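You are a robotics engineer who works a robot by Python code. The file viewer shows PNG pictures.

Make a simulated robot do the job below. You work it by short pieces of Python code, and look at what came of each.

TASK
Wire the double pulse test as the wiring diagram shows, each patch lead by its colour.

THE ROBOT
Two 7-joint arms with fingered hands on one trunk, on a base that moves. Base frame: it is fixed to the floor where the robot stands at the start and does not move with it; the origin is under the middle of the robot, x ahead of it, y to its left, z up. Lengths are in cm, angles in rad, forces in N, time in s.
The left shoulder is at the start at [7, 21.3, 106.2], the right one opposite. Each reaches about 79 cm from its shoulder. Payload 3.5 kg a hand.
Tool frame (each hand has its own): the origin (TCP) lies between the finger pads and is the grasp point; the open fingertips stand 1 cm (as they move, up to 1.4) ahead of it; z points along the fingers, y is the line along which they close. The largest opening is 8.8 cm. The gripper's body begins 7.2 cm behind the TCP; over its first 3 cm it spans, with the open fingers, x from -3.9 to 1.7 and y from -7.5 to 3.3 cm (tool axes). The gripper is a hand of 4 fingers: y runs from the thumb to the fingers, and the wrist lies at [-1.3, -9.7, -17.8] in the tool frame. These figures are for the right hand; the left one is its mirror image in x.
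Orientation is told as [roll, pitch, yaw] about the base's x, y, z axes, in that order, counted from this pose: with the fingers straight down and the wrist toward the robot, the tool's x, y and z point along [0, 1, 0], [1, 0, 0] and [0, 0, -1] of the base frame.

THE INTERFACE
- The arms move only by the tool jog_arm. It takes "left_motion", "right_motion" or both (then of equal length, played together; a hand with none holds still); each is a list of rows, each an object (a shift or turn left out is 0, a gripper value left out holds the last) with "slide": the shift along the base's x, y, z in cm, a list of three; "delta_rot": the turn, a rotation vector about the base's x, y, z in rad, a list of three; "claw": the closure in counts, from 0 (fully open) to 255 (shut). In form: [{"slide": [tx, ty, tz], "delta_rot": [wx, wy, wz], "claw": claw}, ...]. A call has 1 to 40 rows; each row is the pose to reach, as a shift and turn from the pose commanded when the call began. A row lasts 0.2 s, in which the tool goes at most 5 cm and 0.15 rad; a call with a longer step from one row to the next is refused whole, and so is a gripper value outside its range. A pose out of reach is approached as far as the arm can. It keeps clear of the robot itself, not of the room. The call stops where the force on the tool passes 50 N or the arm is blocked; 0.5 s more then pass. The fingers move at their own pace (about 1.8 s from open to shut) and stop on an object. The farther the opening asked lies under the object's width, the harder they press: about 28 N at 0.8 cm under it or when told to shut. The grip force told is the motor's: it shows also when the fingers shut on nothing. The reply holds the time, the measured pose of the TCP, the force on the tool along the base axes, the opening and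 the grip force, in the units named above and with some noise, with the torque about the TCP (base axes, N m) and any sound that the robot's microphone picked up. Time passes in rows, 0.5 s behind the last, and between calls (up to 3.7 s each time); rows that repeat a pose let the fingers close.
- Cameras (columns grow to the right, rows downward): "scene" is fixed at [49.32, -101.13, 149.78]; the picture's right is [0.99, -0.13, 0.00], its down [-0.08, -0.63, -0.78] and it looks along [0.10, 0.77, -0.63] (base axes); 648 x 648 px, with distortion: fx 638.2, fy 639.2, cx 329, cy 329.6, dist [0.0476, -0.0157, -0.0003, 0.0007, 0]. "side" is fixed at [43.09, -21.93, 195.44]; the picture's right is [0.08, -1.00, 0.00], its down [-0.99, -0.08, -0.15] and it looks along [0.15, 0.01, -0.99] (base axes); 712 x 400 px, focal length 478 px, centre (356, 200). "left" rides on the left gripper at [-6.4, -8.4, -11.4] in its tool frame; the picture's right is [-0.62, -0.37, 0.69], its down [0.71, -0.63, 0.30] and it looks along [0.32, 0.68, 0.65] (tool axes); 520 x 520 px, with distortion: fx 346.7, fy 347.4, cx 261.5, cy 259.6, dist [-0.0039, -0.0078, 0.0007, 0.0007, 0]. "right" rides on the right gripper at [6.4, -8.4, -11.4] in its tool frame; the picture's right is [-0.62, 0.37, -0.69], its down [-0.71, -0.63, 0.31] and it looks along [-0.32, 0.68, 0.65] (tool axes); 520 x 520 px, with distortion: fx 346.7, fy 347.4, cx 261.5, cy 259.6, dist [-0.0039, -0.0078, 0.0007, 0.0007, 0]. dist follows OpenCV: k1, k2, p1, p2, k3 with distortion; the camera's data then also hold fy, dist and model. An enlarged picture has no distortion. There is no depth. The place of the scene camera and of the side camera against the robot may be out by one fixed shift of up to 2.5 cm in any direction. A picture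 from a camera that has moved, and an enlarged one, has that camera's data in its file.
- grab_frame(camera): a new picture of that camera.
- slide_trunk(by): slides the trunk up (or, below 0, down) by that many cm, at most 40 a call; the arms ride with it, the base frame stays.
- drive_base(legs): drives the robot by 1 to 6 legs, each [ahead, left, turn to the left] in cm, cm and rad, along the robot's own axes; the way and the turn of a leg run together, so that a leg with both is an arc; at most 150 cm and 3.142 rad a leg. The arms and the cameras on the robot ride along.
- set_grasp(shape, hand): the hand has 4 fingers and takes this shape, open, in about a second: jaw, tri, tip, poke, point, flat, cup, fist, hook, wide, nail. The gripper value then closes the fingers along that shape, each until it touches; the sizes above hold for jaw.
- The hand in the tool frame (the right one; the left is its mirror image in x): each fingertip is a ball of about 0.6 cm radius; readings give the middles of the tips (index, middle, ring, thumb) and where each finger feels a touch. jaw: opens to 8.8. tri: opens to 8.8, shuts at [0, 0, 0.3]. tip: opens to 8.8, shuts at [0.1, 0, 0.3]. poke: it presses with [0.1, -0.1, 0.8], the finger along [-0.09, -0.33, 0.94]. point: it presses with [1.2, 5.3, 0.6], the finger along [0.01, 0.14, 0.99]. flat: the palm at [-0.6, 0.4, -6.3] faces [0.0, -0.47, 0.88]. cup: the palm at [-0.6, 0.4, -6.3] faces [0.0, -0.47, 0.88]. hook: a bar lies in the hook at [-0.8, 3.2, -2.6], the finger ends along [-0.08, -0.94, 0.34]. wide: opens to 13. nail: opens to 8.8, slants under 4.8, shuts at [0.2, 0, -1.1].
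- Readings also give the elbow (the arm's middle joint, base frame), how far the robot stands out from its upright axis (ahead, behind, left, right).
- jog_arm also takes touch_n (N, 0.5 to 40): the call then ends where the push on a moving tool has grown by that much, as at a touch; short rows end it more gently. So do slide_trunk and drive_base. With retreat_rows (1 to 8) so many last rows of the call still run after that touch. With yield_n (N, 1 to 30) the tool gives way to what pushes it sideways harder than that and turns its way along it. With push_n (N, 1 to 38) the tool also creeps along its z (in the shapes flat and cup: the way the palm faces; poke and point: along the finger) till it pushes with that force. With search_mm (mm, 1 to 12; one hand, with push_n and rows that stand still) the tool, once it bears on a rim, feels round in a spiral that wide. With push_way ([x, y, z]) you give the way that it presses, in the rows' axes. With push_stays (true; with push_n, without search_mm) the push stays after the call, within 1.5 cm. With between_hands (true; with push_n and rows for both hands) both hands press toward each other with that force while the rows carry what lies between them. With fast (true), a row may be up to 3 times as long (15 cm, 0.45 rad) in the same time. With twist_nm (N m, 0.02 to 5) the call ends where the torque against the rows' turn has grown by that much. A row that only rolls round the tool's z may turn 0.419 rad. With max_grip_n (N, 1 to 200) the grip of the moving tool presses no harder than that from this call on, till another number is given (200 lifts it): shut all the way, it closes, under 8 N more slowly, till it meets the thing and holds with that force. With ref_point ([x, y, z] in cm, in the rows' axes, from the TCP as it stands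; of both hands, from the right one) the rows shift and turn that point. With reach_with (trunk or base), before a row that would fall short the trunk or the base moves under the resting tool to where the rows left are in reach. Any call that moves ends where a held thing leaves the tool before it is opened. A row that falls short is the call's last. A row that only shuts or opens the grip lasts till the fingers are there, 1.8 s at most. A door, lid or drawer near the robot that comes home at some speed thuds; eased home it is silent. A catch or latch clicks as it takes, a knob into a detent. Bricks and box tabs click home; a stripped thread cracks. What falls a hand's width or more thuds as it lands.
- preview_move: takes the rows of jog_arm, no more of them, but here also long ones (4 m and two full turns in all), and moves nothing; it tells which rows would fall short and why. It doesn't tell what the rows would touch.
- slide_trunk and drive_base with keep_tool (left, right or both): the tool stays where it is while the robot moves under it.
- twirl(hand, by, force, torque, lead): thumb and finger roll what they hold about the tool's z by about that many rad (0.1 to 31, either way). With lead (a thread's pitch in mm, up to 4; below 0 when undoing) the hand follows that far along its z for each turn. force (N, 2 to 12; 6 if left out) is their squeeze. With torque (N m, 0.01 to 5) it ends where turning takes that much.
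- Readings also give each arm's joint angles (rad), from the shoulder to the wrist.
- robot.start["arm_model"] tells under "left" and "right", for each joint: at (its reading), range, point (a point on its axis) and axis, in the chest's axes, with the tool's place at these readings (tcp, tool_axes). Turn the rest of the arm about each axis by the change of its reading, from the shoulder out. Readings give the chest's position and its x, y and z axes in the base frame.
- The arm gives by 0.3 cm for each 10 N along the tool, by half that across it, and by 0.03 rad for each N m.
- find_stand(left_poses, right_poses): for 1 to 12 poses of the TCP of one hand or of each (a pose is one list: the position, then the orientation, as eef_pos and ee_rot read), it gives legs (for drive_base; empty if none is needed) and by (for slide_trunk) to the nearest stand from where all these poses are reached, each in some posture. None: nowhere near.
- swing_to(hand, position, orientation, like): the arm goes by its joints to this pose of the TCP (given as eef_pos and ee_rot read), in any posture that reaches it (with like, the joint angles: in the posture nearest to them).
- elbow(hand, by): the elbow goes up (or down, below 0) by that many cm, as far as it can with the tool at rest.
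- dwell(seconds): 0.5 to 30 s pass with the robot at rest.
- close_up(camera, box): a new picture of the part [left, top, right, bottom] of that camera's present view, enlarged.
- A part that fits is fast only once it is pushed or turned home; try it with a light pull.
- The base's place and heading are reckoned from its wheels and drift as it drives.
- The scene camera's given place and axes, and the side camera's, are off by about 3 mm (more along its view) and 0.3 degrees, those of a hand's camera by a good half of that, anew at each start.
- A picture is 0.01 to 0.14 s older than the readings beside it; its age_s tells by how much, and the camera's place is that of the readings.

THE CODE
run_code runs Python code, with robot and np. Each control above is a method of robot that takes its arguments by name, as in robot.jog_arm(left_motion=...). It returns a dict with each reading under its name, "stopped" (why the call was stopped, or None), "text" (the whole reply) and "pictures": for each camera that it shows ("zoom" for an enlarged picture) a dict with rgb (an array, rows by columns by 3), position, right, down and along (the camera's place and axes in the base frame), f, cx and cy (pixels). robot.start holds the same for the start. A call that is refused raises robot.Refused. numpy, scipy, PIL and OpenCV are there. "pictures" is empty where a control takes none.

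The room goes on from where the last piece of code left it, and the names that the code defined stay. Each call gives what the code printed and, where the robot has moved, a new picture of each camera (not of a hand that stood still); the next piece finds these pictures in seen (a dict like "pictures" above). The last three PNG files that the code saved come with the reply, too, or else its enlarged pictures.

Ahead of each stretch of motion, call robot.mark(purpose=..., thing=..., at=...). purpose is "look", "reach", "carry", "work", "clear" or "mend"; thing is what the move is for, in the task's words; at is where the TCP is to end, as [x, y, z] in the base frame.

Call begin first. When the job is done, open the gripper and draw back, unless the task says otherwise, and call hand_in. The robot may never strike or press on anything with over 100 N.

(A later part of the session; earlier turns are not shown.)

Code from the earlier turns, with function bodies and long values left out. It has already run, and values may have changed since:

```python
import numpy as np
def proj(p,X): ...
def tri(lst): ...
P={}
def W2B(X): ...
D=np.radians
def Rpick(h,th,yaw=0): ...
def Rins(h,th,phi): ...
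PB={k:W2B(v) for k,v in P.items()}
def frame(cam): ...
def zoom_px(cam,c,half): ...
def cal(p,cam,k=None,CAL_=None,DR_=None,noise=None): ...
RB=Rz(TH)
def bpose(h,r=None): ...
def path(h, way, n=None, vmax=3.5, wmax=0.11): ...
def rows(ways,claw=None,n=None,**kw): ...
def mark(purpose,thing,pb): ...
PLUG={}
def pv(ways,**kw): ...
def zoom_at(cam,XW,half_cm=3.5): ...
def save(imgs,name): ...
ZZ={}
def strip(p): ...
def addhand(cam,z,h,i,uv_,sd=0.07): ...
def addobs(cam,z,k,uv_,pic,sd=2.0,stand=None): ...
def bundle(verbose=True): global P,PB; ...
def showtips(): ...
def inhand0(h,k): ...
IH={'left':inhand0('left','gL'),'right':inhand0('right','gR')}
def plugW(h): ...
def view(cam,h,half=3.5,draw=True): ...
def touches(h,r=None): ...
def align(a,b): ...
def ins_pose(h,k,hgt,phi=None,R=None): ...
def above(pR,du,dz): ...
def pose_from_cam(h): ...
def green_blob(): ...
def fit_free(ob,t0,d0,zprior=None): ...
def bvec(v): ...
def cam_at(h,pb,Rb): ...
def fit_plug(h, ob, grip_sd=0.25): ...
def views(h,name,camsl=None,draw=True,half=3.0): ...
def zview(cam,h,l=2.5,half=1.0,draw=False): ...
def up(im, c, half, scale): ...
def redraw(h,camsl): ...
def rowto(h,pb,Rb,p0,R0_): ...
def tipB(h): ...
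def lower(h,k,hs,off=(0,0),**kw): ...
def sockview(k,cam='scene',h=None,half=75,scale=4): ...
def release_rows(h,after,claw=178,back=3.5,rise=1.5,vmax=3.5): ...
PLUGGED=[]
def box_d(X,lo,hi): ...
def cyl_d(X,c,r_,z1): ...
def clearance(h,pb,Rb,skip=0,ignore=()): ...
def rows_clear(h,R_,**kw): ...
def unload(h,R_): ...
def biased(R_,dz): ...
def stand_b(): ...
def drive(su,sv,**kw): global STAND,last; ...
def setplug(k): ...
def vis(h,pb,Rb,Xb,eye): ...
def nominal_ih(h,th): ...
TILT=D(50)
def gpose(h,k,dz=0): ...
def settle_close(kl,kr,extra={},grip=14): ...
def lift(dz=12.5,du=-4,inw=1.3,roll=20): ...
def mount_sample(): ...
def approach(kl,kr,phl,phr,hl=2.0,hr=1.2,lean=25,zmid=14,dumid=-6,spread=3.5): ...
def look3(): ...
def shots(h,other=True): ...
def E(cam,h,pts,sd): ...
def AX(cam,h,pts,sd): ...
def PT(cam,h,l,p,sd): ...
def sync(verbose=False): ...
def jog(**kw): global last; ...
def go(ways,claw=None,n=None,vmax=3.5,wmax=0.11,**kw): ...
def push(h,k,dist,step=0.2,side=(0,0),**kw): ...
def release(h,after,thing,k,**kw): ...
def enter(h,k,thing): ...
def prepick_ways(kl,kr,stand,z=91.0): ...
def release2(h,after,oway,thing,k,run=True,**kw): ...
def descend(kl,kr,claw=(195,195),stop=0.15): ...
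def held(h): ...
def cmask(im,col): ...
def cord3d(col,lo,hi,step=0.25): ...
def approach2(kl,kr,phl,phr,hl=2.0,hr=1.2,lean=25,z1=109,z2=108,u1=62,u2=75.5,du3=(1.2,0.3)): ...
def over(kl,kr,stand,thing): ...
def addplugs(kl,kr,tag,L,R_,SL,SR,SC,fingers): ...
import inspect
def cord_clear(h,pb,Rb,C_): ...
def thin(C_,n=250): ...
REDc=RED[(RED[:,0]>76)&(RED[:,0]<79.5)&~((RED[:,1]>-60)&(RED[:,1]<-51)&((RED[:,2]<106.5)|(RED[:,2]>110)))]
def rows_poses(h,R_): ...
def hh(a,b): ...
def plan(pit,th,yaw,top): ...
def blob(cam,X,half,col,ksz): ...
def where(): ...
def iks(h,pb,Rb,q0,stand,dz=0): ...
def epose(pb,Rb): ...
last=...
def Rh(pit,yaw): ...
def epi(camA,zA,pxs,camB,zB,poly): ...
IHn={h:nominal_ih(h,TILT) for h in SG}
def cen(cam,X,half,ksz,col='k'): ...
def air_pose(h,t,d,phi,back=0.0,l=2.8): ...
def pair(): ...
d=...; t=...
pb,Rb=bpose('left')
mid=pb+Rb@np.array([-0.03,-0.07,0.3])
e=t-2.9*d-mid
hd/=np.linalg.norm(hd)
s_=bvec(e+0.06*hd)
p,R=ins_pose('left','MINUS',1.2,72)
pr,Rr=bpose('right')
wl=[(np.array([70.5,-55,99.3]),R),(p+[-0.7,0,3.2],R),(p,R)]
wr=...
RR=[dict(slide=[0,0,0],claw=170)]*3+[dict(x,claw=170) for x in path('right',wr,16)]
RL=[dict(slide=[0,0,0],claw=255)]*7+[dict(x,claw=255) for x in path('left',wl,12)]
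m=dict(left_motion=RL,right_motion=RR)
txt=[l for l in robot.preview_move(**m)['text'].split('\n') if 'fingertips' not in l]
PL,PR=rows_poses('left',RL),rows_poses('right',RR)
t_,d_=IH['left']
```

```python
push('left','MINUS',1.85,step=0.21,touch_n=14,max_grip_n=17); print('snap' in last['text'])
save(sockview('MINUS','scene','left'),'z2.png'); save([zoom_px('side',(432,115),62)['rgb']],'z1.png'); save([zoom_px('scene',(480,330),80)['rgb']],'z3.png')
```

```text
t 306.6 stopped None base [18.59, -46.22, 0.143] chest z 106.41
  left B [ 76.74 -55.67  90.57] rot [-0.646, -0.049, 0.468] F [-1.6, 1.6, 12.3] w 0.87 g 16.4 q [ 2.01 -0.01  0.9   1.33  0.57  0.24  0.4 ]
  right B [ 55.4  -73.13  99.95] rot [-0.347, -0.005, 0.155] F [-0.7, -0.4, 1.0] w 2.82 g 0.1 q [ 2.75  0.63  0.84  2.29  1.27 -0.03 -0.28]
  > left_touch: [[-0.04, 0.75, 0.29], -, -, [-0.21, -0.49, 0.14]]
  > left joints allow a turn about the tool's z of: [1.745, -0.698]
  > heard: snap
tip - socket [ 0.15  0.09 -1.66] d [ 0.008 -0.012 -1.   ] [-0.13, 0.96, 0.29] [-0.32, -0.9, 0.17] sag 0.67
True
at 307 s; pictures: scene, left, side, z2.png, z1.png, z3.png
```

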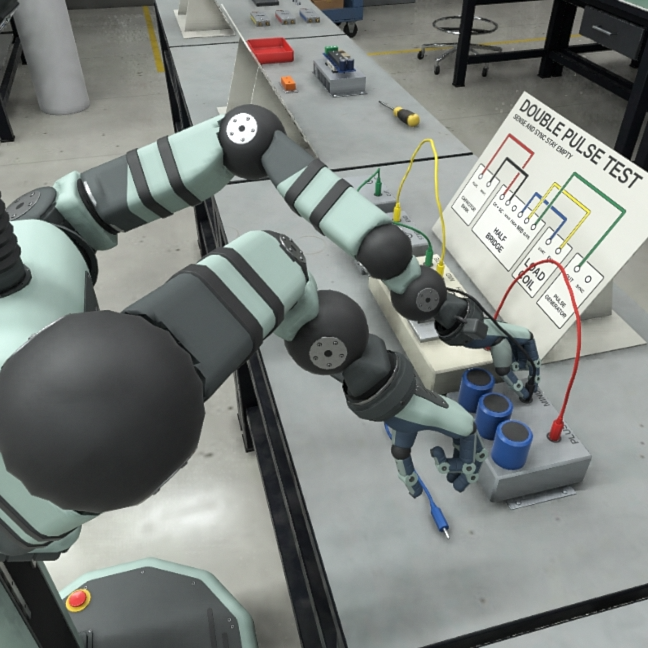

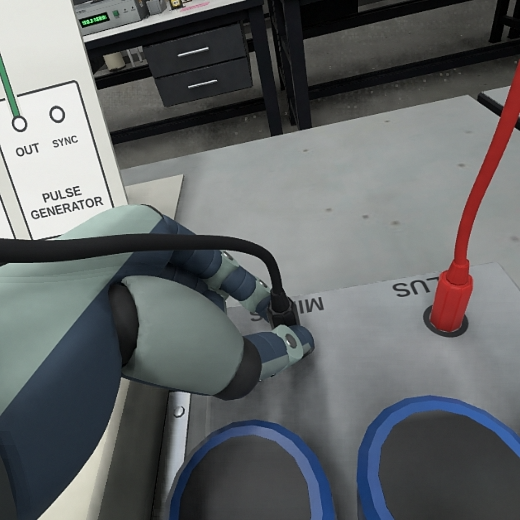

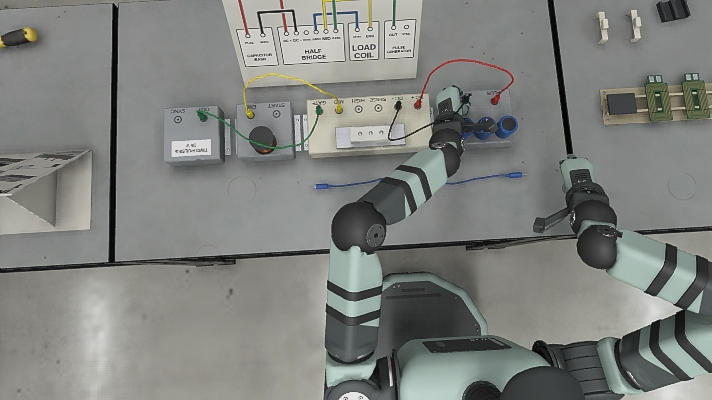

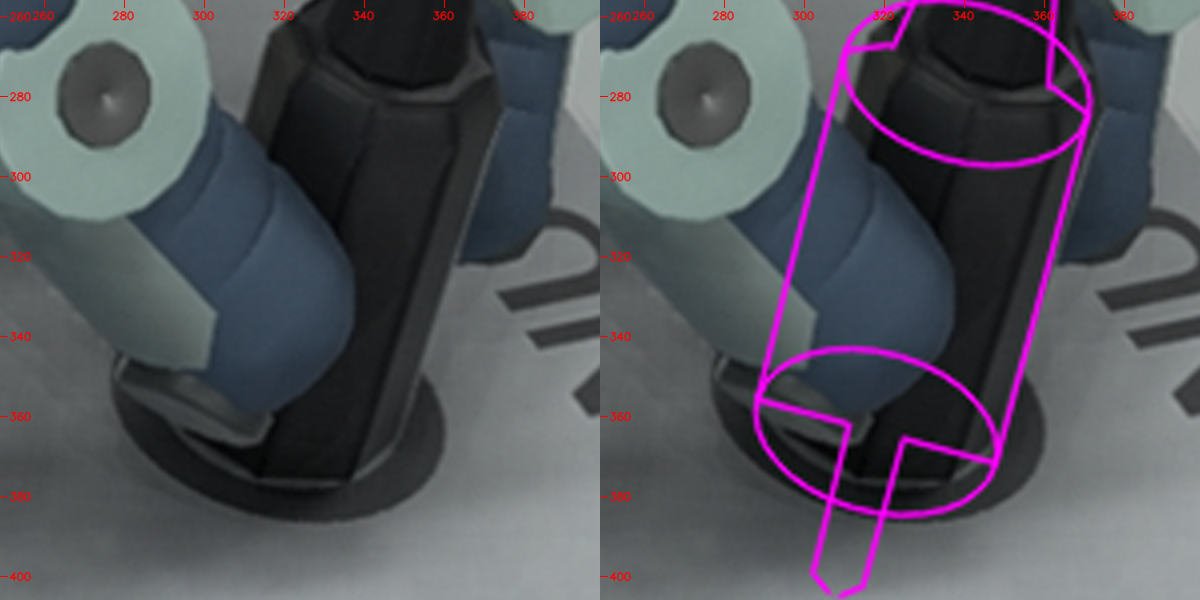

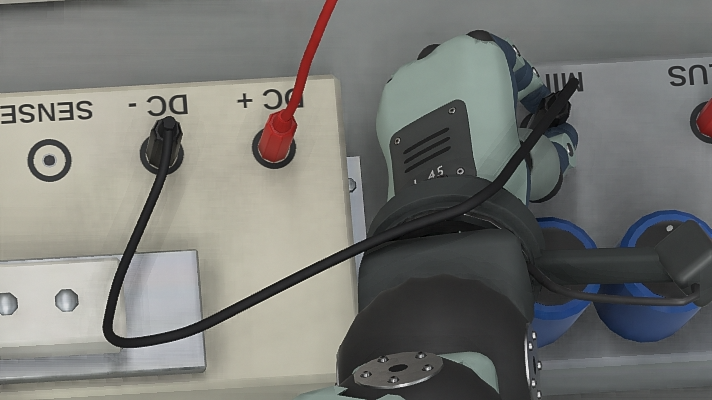

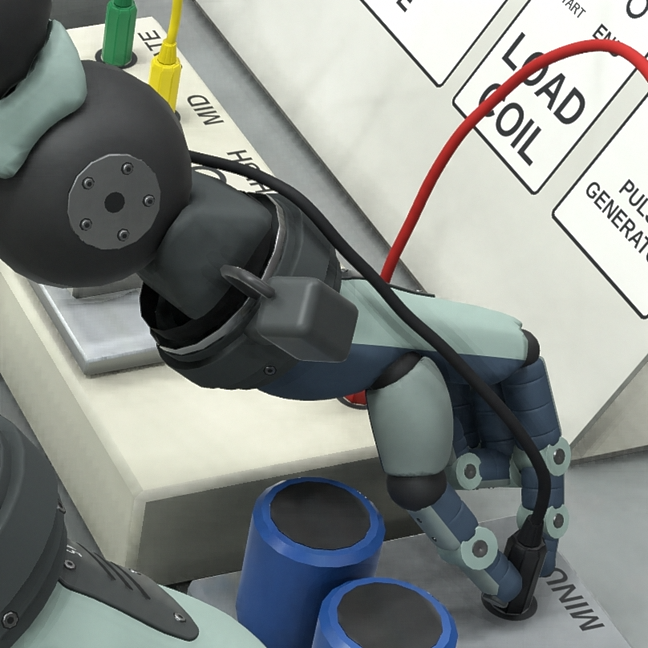

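```python
pb,Rb=bpose('left')
after=[(np.array([73,-53,96.3]),Rb),(np.array([65,-51,97.5]),Rins('left',TILT,D(78))),(np.array([55.5,-46,97.5]),Rins('left',TILT+D(10),D(85)))]
R_=release_rows('left',after,back=2.2,rise=1.8,vmax=3.2); PL=rows_poses('left',R_)
print([cord_clear('left',*q,thin(REDc))[0] for q in PL]); print(rows_clear('left',R_)); print([hh(q,bpose('right')) for q in PL])
tipclear=[round(float(min(cyl_d((q[0]+q[1]@np.array([0,s*1.9,0.3]))[None],PB['MINUS'],.65,92.7)[0] for s in (1,-1))-0.6),2) for q in PL]; print(tipclear)
if min(tipclear[1:])>0.15: print(release('left',after,'black patch lead','MINUS',back=2.2,rise=1.8,vmax=3.2))
save([zoom_px('side',(432,125),75)['rgb']],'z1.png'); save([zoom_px('scene',(470,350),100)['rgb']],'z2.png')
```

```text
[2.87, 2.87, 2.5, 1.49, 1.17, 2.57, 4.47, 6.38, 8.73, 11.05, 13.34, 15.66, 17.5, 18.6, 18.97]
[(0.81, 'capbox', 1), (0.81, 'capbox', 1), (0.95, 'caps', 7), (1.44, 'caps', 7), (1.39, 'caps', 6), (1.68, 'caps', 1), (2.28, 'caps', 1), (3.1, 'caps', 1), (4.08, 'caps', 0), (5.66, 'caps', 0), (7.85, 'caps', 0), (10.07, 'bridge', 0), (11.32, 'bridge', 0), (12.12, 'bridge', 0), (12.4, 'bridge', 0)]
[12.8, 12.8, 13.0, 13.6, 13.9, 14.1, 14.0, 13.1, 12.3, 11.9, 11.8, 12.0, 12.4, 12.7, 12.8]
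[0.51, 0.51, 0.54, 1.09, 1.95, 3.68, 5.51, 7.63, 10.08, 12.54, 15.1, 17.75, 19.85, 21.12, 21.55]
15 every row is in reach (0.95, 'caps', 7)
t 310.4 stopped None base [18.6, -46.22, 0.143] chest z 106.23
  left B [ 55.15 -45.46  97.43] rot [-0.514, 0.007, 0.234] F [-0.3, -0.1, 0.4] w 2.82 g 0.0 q [2.53 0.5  1.   2.34 0.74 0.21 0.5 ]
  right B [ 55.44 -73.11  99.93] rot [-0.347, -0.003, 0.155] F [0.3, 0.1, 0.5] w 2.82 g 0.0 q [ 2.75  0.63  0.84  2.29  1.27 -0.03 -0.28]
  > left joints allow a turn about the tool's z of: [4.014, -3.491]
True
at 310 s; pictures: scene, left, side, z1.png, z2.png
```

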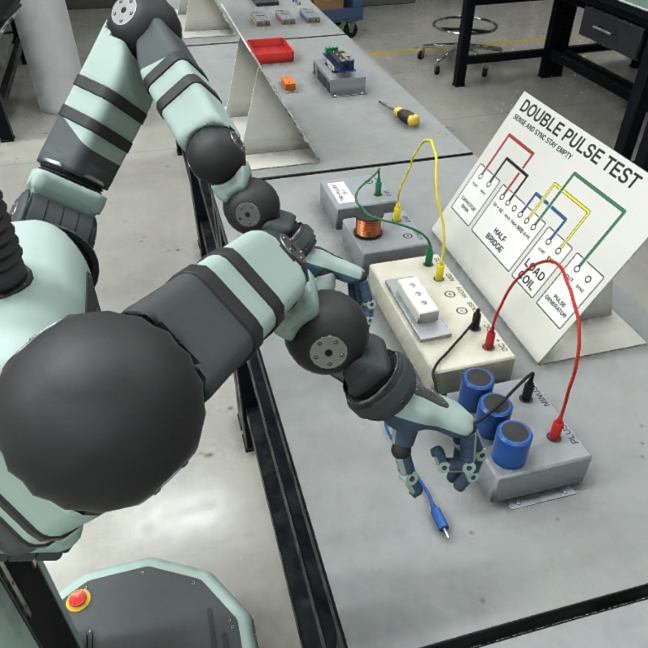

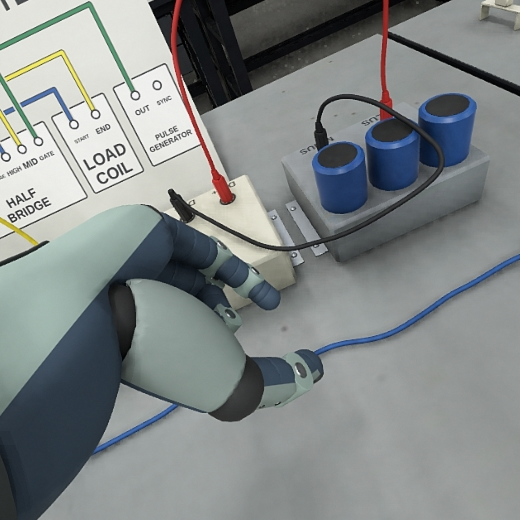

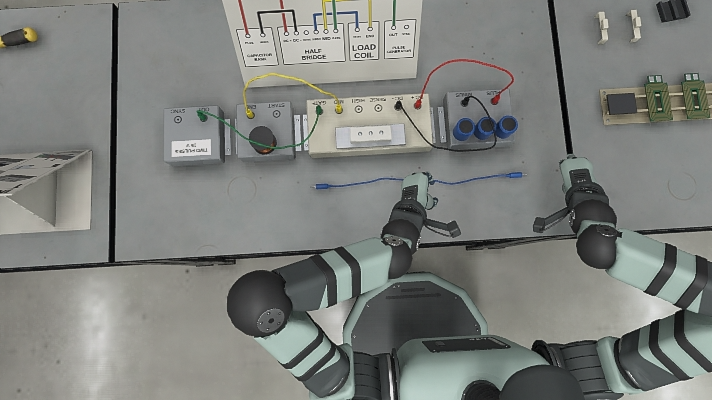

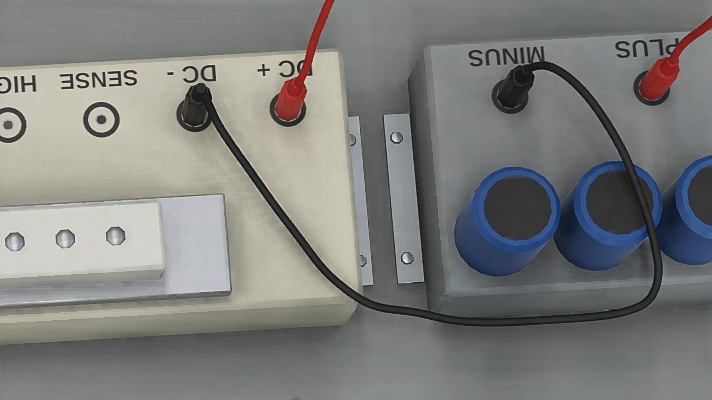

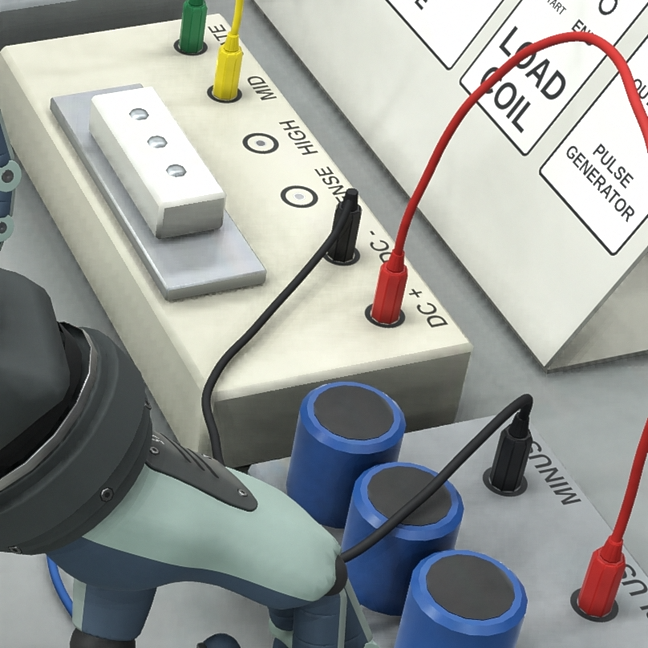

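```python
ZZ['yl']=zoom_px('side',(322,187),59); ZZ['yr']=zoom_px('side',(516,175),59)
print({k:(np.round(PLUG[k][0],2),np.round(PLUG[k][1],3)) for k in ('bL','bR')})
X=W2B(tri([(cal(seen['side'],'side'),(494,147)),(cal(seen['left'],'left'),(440,172))])); print('black loop corner',np.round(X,1))
for dz in (6.2,0):
    ways={'left':[(np.array([56,-33,96.]),Rpick('left',D(10))),gpose('left','bL',dz)],'right':[(np.array([57.5,-72,95.]),Rpick('right',D(38))),gpose('right','bR',dz)]}
    print(pv(ways))
for h,k in (('left','bL'),('right','bR')): print(h,*iks(h,*gpose(h,k),last[h+'_joint angles'],stand_b()[0]),clearance(h,*gpose(h,k),skip=2))
print(cord_clear('right',*gpose('right','bR'),np.array([X,X+[0,3,-0.5],X+[0,6,-1.5]])),cord_clear('right',*gpose('right','bR',6),np.array([X,X+[0,3,-0.5],X+[0,6,-1.5]])))
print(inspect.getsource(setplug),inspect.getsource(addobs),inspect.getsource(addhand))
```

```text
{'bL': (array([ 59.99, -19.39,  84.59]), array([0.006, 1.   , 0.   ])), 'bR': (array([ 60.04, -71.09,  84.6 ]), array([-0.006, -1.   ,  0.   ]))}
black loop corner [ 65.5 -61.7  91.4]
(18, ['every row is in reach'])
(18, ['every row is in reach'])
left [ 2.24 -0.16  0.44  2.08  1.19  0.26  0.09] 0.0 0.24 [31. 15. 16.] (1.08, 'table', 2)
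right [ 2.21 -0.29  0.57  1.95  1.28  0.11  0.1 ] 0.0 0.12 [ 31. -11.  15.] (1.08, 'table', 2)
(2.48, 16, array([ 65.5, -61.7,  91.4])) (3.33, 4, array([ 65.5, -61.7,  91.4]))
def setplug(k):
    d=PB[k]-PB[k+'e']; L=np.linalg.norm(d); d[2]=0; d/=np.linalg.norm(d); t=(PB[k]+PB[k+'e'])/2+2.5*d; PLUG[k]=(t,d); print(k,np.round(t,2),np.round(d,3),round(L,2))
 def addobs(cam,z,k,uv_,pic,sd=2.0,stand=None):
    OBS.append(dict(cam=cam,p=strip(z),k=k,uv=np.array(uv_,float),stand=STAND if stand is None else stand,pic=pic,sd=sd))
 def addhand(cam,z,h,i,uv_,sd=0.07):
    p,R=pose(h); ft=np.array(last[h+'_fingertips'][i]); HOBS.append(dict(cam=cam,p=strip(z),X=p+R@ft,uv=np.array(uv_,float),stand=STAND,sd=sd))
at 310 s; pictures: scene, side, 1243_zoom.png, 1244_zoom.png
```

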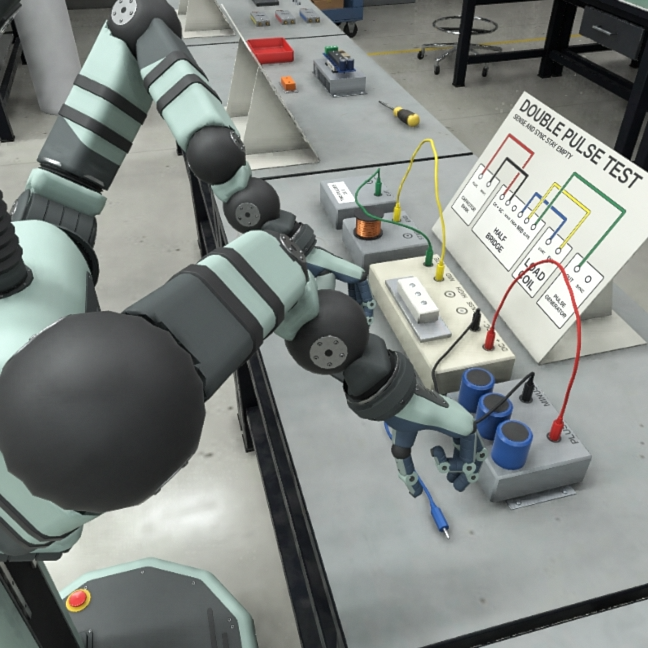

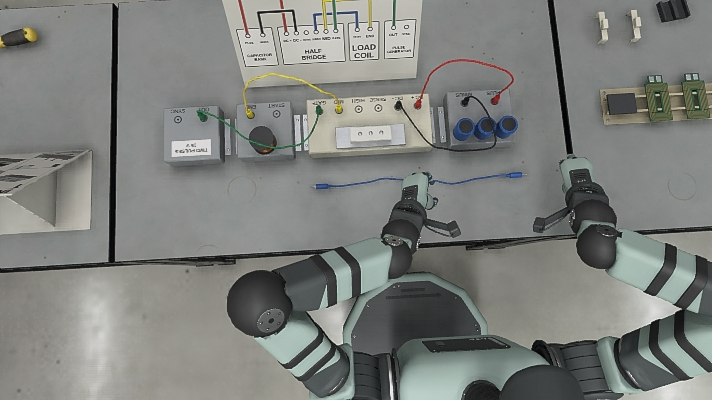

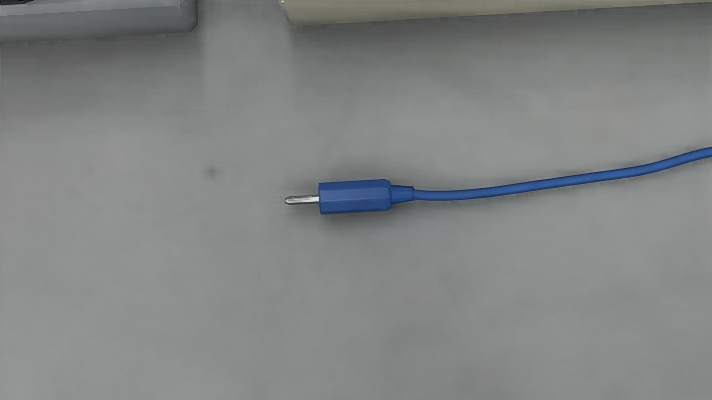

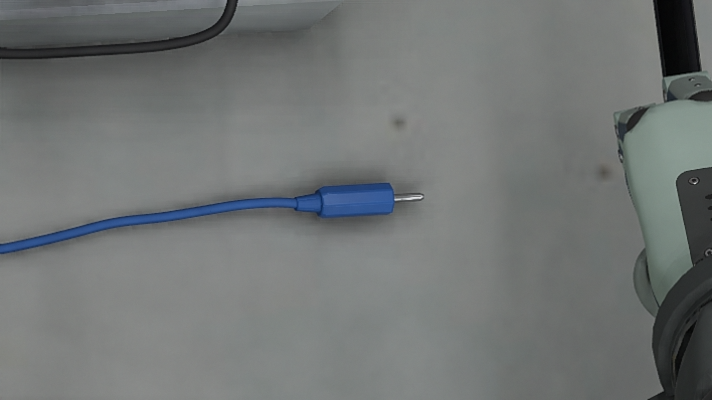

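```python
mark('reach','blue patch lead',gpose('right','bR')[0])
last=robot.set_grasp(shape='tip',hand='right'); sync()
ways={'left':[(np.array([56,-33,96.]),Rpick('left',D(10))),gpose('left','bL',5.0)],'right':[(np.array([56.5,-72.5,96.]),Rpick('right',D(34))),gpose('right','bR',5.0)]}
m=rows(ways,dict(left=195,right=195),vmax=3.8,wmax=0.135); txt=[l for l in robot.preview_move(**m)['text'].split('\n') if 'fingertips' not in l]; print(len(m['left_motion']),txt)
print(min(rows_clear('left',m['left_motion'])),min(rows_clear('right',m['right_motion'])),min(hh(a,b) for a,b in zip(rows_poses('left',m['left_motion']),rows_poses('right',m['right_motion']))))
if not any('short' in l for l in txt):
    jog(**m); kl,kr='bL','bR'
    for h,k in (('left',kl),('right',kr)): ZZ[h]=zoom_at(h,RB@(PLUG[k][0]-2.5*PLUG[k][1]),2.6)
    save([ZZ['left']['rgb'],ZZ['right']['rgb']],'z1.png')
    save([up(ZZ[a]['rgb'],proj(cal(ZZ[a],'side'),RB@(PLUG[k][0]-2.5*PLUG[k][1])),80,4) for a,k in (('yl',kl),('yr',kr))],'z2.png')
    ZZ['c']=zoom_at('scene',P[kr]+[0,2,4],4); save([ZZ['c']['rgb']],'z3.png')
```

```text
15 ['every row is in reach']
(4.39, 'bridge', 3) (4.28, 'capbox', 3) 11.8
t 315.5 stopped None base [18.6, -46.22, 0.143] chest z 106.3
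  left B [ 59.5  -21.68  89.96] rot [0.878, -0.004, 0.143] F [0.5, -0.2, 0.5] w 1.88 g 0.0 q [ 2.39 -0.08  0.52  2.14  1.24  0.21  0.  ]
  right B [ 59.99 -67.3   89.84] rot [-0.872, -0.005, 0.146] F [0.6, -0.2, -0.1] w 1.83 g 0.1 q [ 2.37 -0.24  0.64  2.01  1.28  0.04  0.03]
  > left joints allow a turn about the tool's z of: [2.618, 0.0]
  > right joints allow a turn about the tool's z of: [0.0, -2.269]
at 315 s; pictures: scene, right, left, side, z1.png, z2.png, z3.png
```

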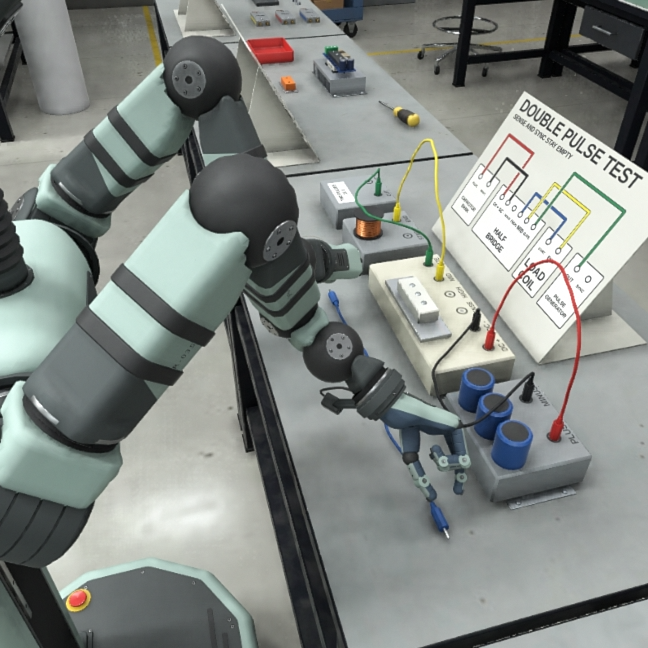

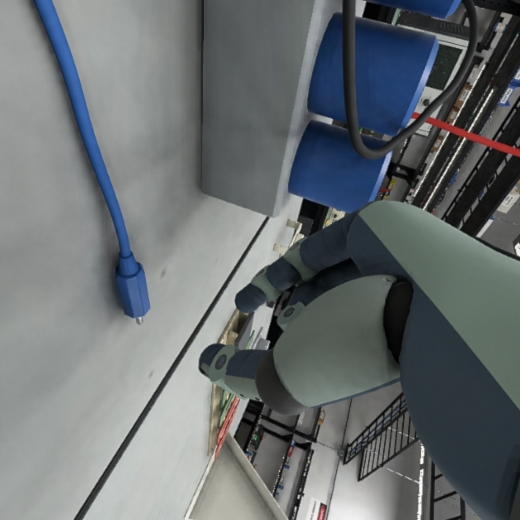

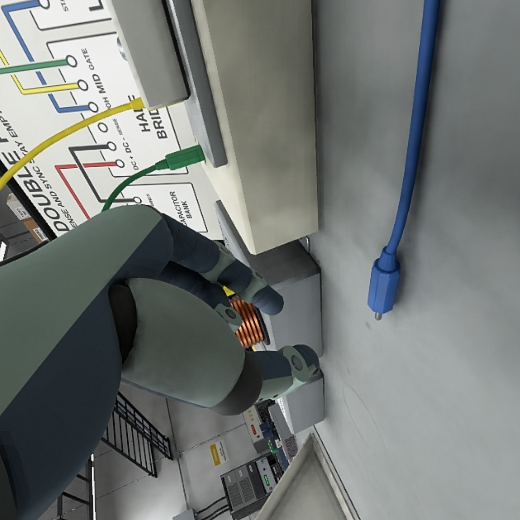

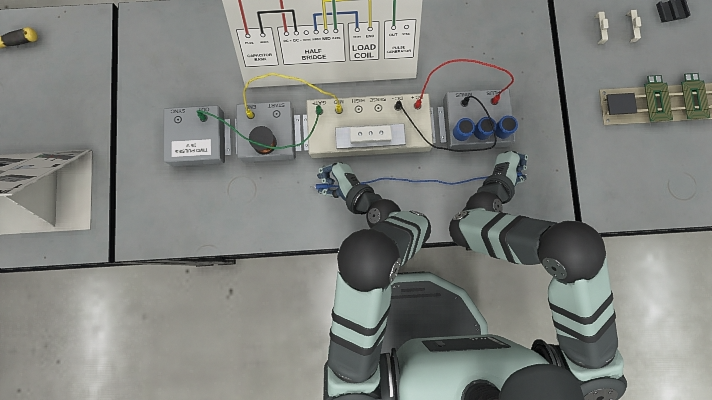

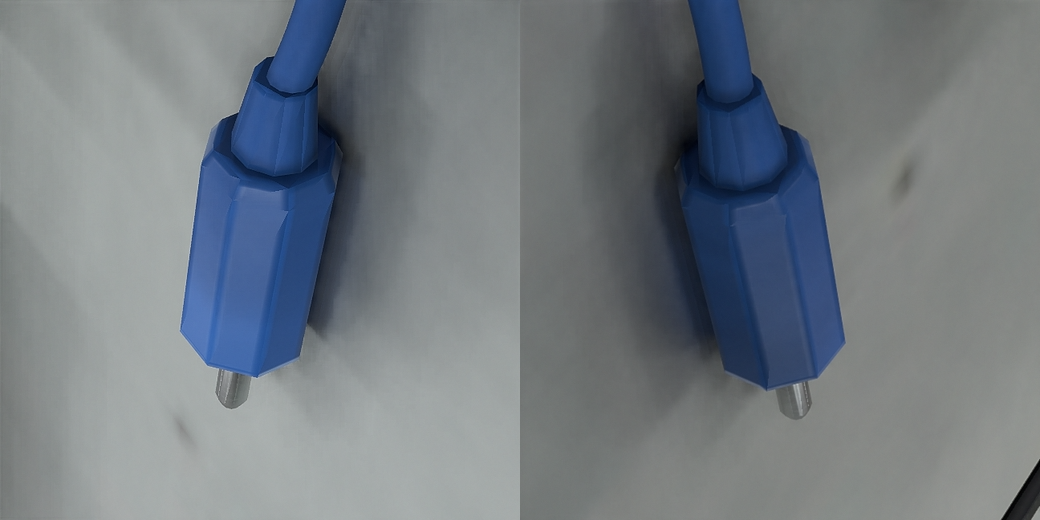

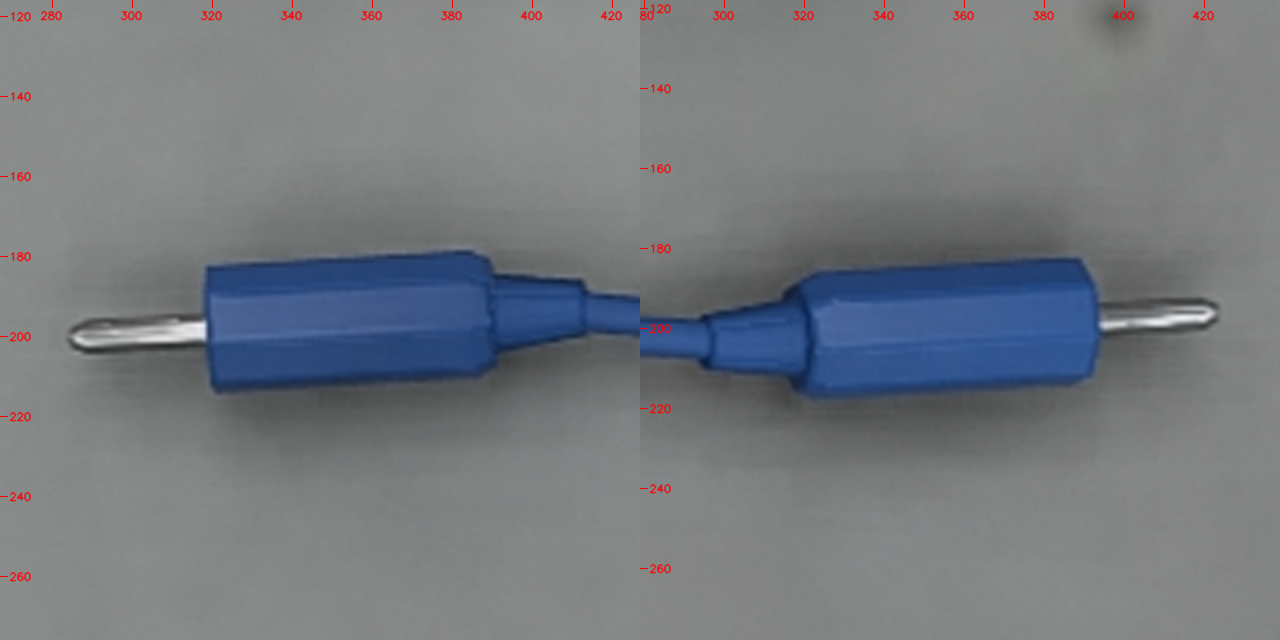

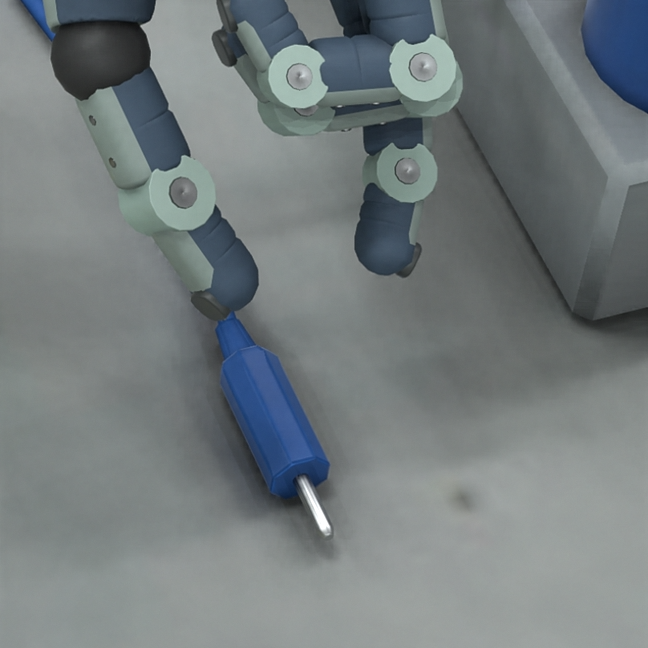

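```python
addplugs('bL','bR','20',((231,402),(288,75)),((276,413),(210,92)),((284.5,200),(413,194)),((423.5,196),(295.5,203.5)),((330,536),(225,320)),((228,280),(385,245)))
sync(); descend('bL','bR',stop=0.1)
```

```text
cost 60.0 n 175 drift [ 0.4596 -0.5557 -0.0021] z sock 89.04 z plug 84.6 hand res [-0.1 -1.4 -0.1 -0.4  0.7 -0.3  0.6 -1.   1.1 -0.5 -0.4 -0.  -0.   1.
  0.2  0.6  0.7 -0.8  0.1 -1.7 -0.3 -0.6  0.9  1.3 -0.4 -0.5 -0.1 -1.
 -1.5 -0.4  0.4  0.7]
  right [ 0.0997 -0.0506  0.4392 -0.0006 -0.0026 -0.0006]
  left [ 0.1319 -0.0311  0.1333 -0.0031 -0.002   0.0019]
bL [ 59.97 -19.43  84.59] [0.003 1.    0.   ] 5.08
bR [ 60.01 -71.05  84.62] [ 0.01 -1.    0.  ] 5.1
['every row is in reach']
right (1.18, 'table', 2)
left (1.18, 'table', 2)
t 318.1 stopped None base [18.6, -46.22, 0.143] chest z 106.3
  left B [ 59.45 -21.78  84.95] rot [0.87, -0.002, 0.142] F [0.0, -0.4, 0.2] w 1.88 g 0.0 q [ 2.24 -0.13  0.46  2.1   1.23  0.28  0.1 ]
  right B [ 59.96 -67.2   85.12] rot [-0.87, 0.006, 0.156] F [-0.4, -0.4, -0.1] w 1.83 g 0.1 q [ 2.23 -0.29  0.57  1.97  1.27  0.1   0.11]
  > left joints allow a turn about the tool's z of: [2.618, 0.0]
  > right joints allow a turn about the tool's z of: [0.0, -2.443]
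right index [ 61.79 -68.29  84.74] thumb [ 58.43 -68.22  84.87] mid [ 60.11 -68.25  84.8 ]
left index [ 61.56 -22.06  84.72] thumb [ 58.28 -22.26  84.86] mid [ 59.92 -22.16  84.79]
bL [ 59.96 -22.38  84.59]
bR [ 59.98 -68.1   84.62]
at 318 s; pictures: scene, right, left, side, z3.png, z1.png, z2.png
```

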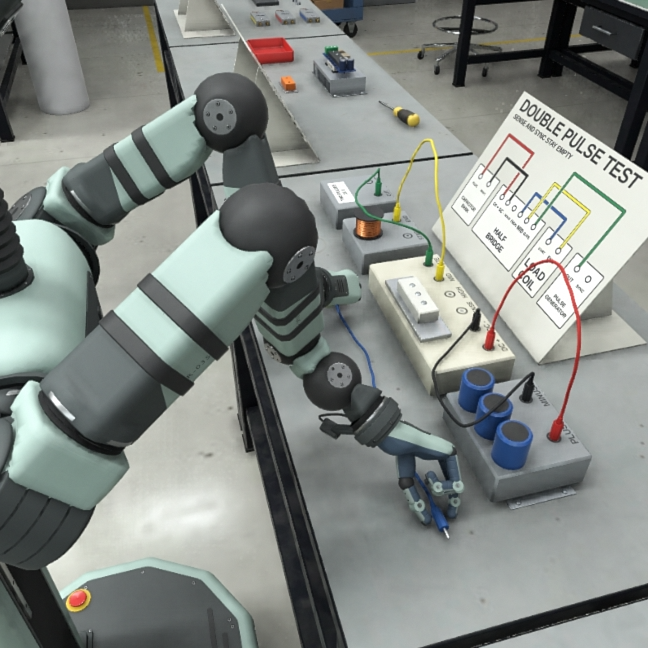

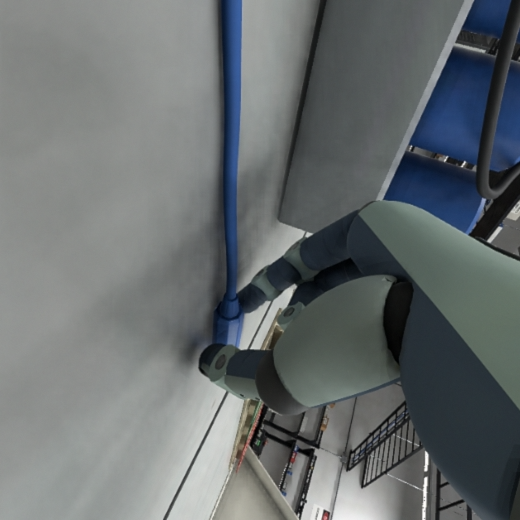

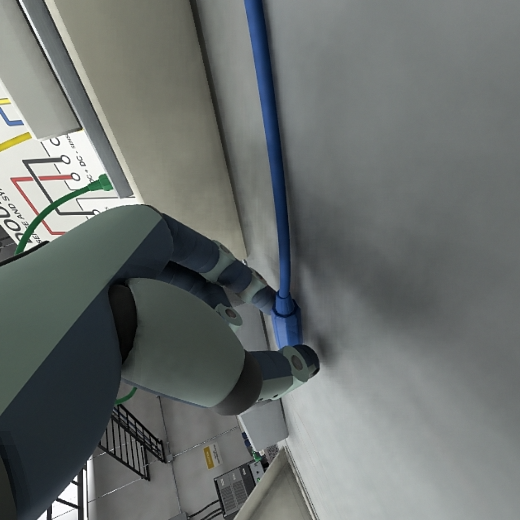

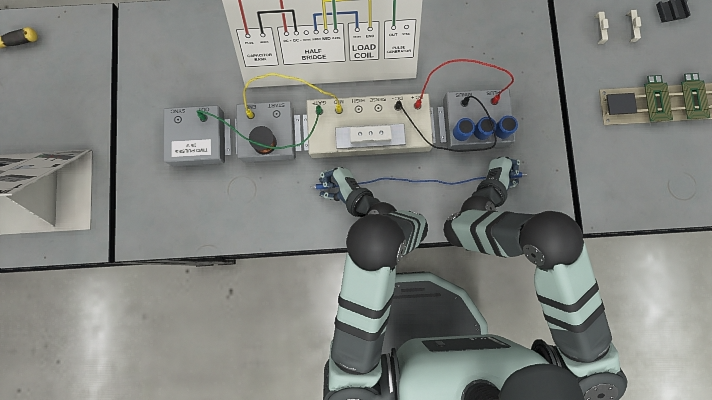

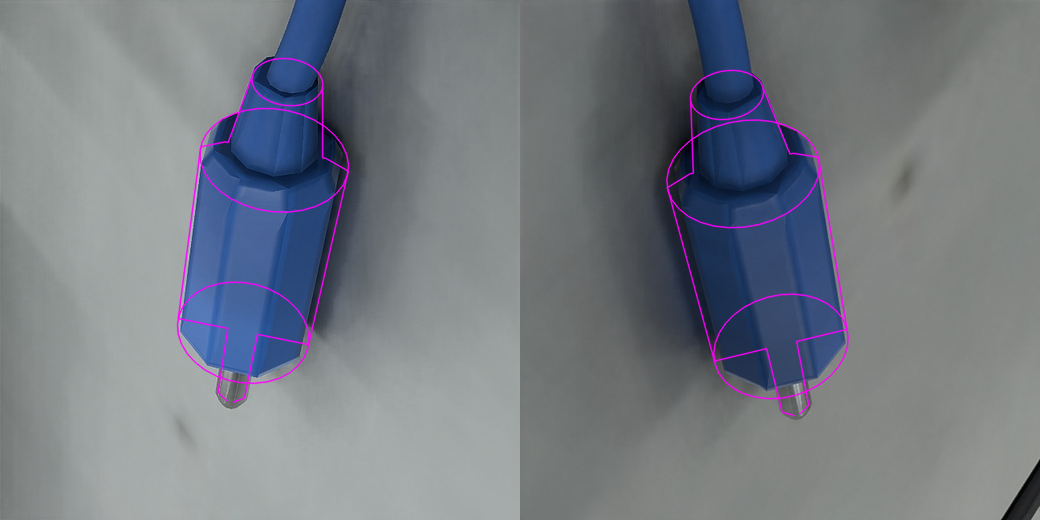

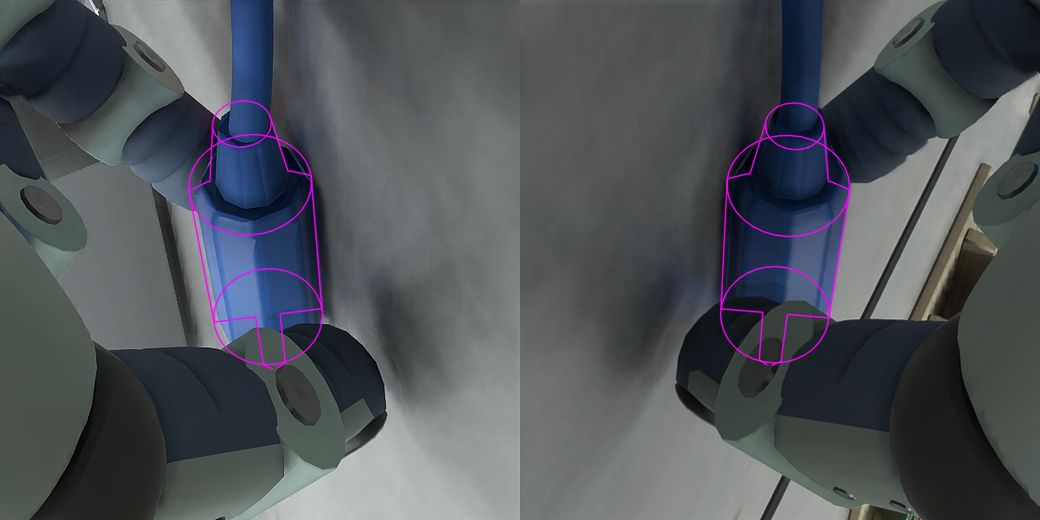

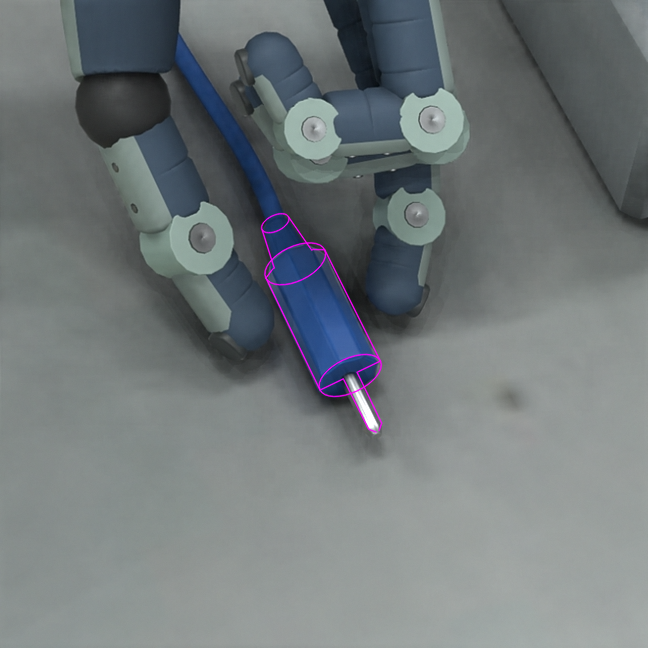

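```python
GRN,ims=cord3d('g',(63,-26,91),(80,8,106)); YEL,ims2=cord3d('y',(74,-31,92),(83,-3,112))
for nm,C_ in (('grn',GRN),('yel',YEL)):
    print(nm,len(C_))
    for v in np.arange(np.floor(C_[:,1].min()),C_[:,1].max(),2):
        s=C_[(C_[:,1]>=v)&(C_[:,1]<v+2)]
        if len(s): print(round(v,1),len(s),np.round(s.min(0),1),np.round(s.max(0),1))
save([ims[0]],'z1.png'); save([ims[1]],'z2.png')
zl=frame('left')
```

```text
grn 1574
-24.0 196 [ 67.2 -23.5  91. ] [ 77.5 -22.2 105.8]
-22.0 78 [ 65.5 -22.   97.5] [ 71.  -20.2 105.8]
-20.0 49 [ 65.2 -20.   97.8] [ 68.  -18.2 104.5]
-18.0 62 [ 65.2 -18.   97.2] [ 67.  -16.2 102.8]
-16.0 68 [ 65.5 -16.   97.8] [ 66.8 -14.2 101.2]
-14.0 66 [ 66.  -14.   96.8] [ 67.  -12.2  99.5]
-12.0 95 [ 66.8 -12.   95.2] [ 68.  -10.2  98.5]
-10.0 78 [ 67.5 -10.   93.5] [69.2 -8.2 98. ]
-8.0 79 [68.5 -8.  91.2] [70.8 -6.2 97.8]
-6.0 38 [70. -6. 91.] [72.  -4.2 97.2]
-4.0 32 [72.  -4.  92.8] [74.  -2.2 97. ]
-2.0 190 [73.5 -2.  91.5] [75.8 -0.2 97. ]
0.0 194 [74.8  0.  91. ] [76.5  1.8 96.5]
2.0 223 [74.8  2.  91. ] [77.2  3.8 95.8]
4.0 126 [76.  4. 91.] [77.8  5.  94.8]
yel 1779
-28.0 183 [ 75.  -27.8  92. ] [ 77.5 -26.2 104.5]
-26.0 278 [ 75.2 -26.   96.8] [ 78.2 -24.2 105.2]
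-24.0 134 [ 74. -24.  99.] [ 77.8 -22.2 111.8]
-22.0 150 [ 74.8 -22.  104.8] [ 77.5 -20.2 111.5]
-20.0 172 [ 76.  -20.  105.5] [ 78.5 -18.2 110.5]
-18.0 180 [ 77.  -18.  104.2] [ 79.5 -16.2 109.5]
-16.0 173 [ 78.  -16.  102.8] [ 80.5 -14.2 108.5]
-14.0 136 [ 76.  -14.   99.5] [ 81.8 -12.2 111.8]
-12.0 167 [ 74.  -12.   96.5] [ 82.8 -10.2 111.8]
-10.0 35 [ 78.2 -10.   96.5] [ 82.8  -8.2 104.8]
-8.0 171 [75.8 -8.  92. ] [ 78.5  -6.5 101.5]
at 318 s; pictures: z1.png, z2.png
```

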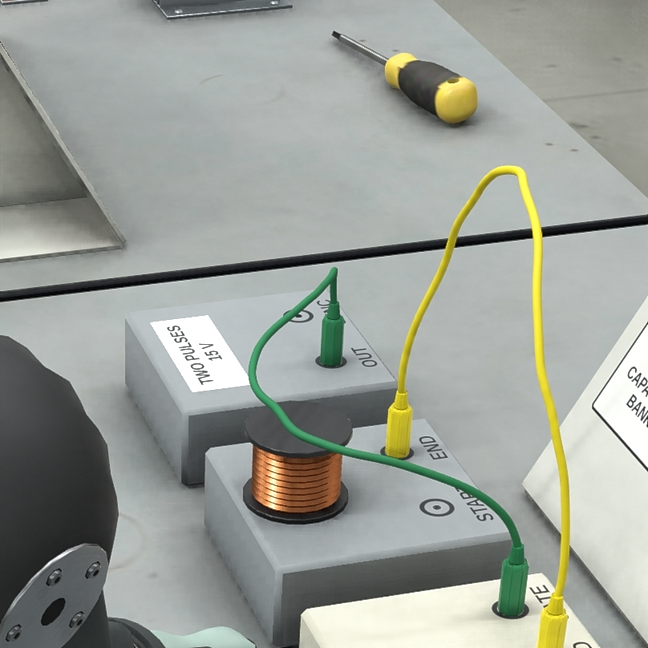

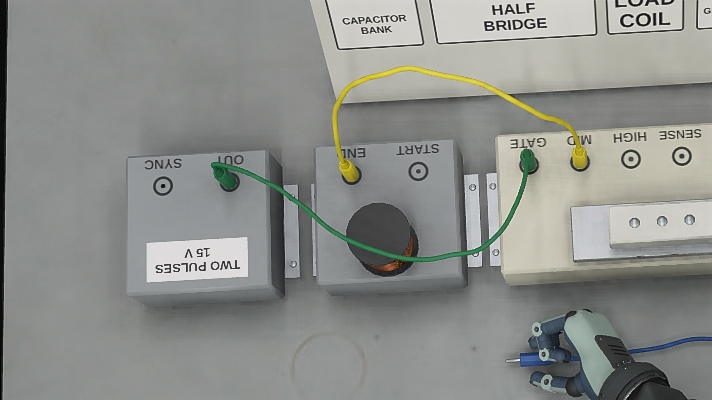

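```python
def poly(pts,n=120):
    pts=np.array(pts,float); s=np.r_[0,np.cumsum(np.linalg.norm(np.diff(pts,axis=0),axis=1))]; ss=np.linspace(0,s[-1],n); return np.stack([np.interp(ss,s,pts[:,i]) for i in range(3)],1)
GRNc=poly([(77,-22.7,92.7),(76.3,-22.8,95),(73,-22.8,97),(69.5,-21.7,98.3),(67,-19,98.8),(66.3,-16,98.8),(66.6,-13,98),(67.4,-11,97.3),(68.4,-9,96.8),(69.7,-7,96.5),(71.2,-5,96.3),(73,-3,96.2),(74.6,-1,96.2),(76,2,95.8),(77,4.3,94)])
YELc=poly([(77,-27.3,92.7),(76.5,-27,97),(76.3,-25.8,101),(76.2,-23.5,105),(76.6,-21,107.3),(77.5,-18.5,107.8),(79,-15,106.5),(80,-11.5,104),(79.3,-9,101),(77.5,-7.2,97),(77,-6.7,92.7)])
keep=dict(IH); IH.update(IHn); st=(10.5,-22.3)
for ph in (30,45,60,75,90,105,120):
    a=ins_pose('left','START',-1.5,ph); print('L',ph,clearance('left',*a,skip=2),cord_clear('left',*a,GRNc)[:2],cord_clear('left',*a,YELc)[:2],*iks('left',*a,[2.2,0.5,0.7,1.5,0.5,0,0],st)[:3])
for ph in (60,75,90,105):
    a=ins_pose('right','START',-1.5,ph); print('R START',ph,clearance('right',*a,skip=2),cord_clear('right',*a,GRNc)[:2],cord_clear('right',*a,YELc)[:2])
for ph in (45,60,72,90):
    a=ins_pose('right','HIGH',-1.5,ph); print('R HIGH',ph,clearance('right',*a,skip=2),cord_clear('right',*a,thin(REDc))[:2],cord_clear('right',*a,YELc)[:2],*iks('right',*a,[2.2,0.5,0.7,1.5,0.5,0,0],st)[:3])
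IH.update(keep); print(PLUGGED)
```

```text
L 30 (-0.27, 'coil', 13) (-2.26, 20) (1.95, 4) [2.07 0.06 0.83 1.42 1.04 0.31 1.06] 0.0 0.42
L 45 (0.19, 'coil', 13) (-1.25, 20) (0.96, 5) [2.06 0.27 0.88 1.53 0.81 0.4  0.69] 0.0 0.66
L 60 (-0.31, 'END', 14) (-0.7, 18) (-0.25, 16) [2.06 0.41 0.84 1.55 0.53 0.3  0.33] 0.0 0.82
L 75 (-0.42, 'END', 14) (-0.31, 20) (-0.15, 14) [2.03 0.49 0.81 1.48 0.3  0.08 0.03] 0.0 0.89
L 90 (0.4, 'END', 13) (-0.37, 20) (-0.6, 19) [ 1.97  0.5   0.8   1.31  0.15 -0.23 -0.19] 0.0 0.9
L 105 (0.65, 'END', 13) (-0.46, 20) (-0.99, 19) [ 1.88  0.44  0.8   1.06  0.04 -0.58 -0.34] 0.0 0.85
L 120 (1.55, 'END', 13) (0.2, 20) (-0.43, 9) [ 1.73  0.31  0.85  0.63 -0.04 -1.01 -0.45] 0.0 0.59
R START 60 (1.44, 'coil', 7) (-2.81, 20) (5.33, 1)
R START 75 (2.05, 'coilbox', 13) (-2.53, 20) (5.54, 20)
R START 90 (1.92, 'coilbox', 12) (-2.04, 20) (2.87, 20)
R START 105 (1.78, 'coilbox', 12) (-1.12, 20) (0.28, 20)
R HIGH 45 (1.25, 'module', 13) (7.14, 15) (3.83, 1) [2.06 0.29 0.87 1.54 0.8  0.4  0.69] 0.0 0.66
R HIGH 60 (1.76, 'bridge', 12) (6.12, 15) (4.09, 1) [2.06 0.43 0.84 1.56 0.52 0.3  0.32] 0.0 0.83
R HIGH 72 (1.47, 'DCm', 15) (5.88, 15) (4.31, 1) [2.04 0.5  0.81 1.51 0.34 0.13 0.08] 0.0 0.9
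R HIGH 90 (1.76, 'bridge', 12) (4.28, 20) (4.65, 0) [ 1.98  0.51  0.79  1.32  0.15 -0.23 -0.19] 0.0 0.91
['GATE', 'OUT', 'DCp', 'PLUS', 'MID', 'END', 'DCm', 'MINUS']
at 318 s; pictures: none, as the robot has not moved
```

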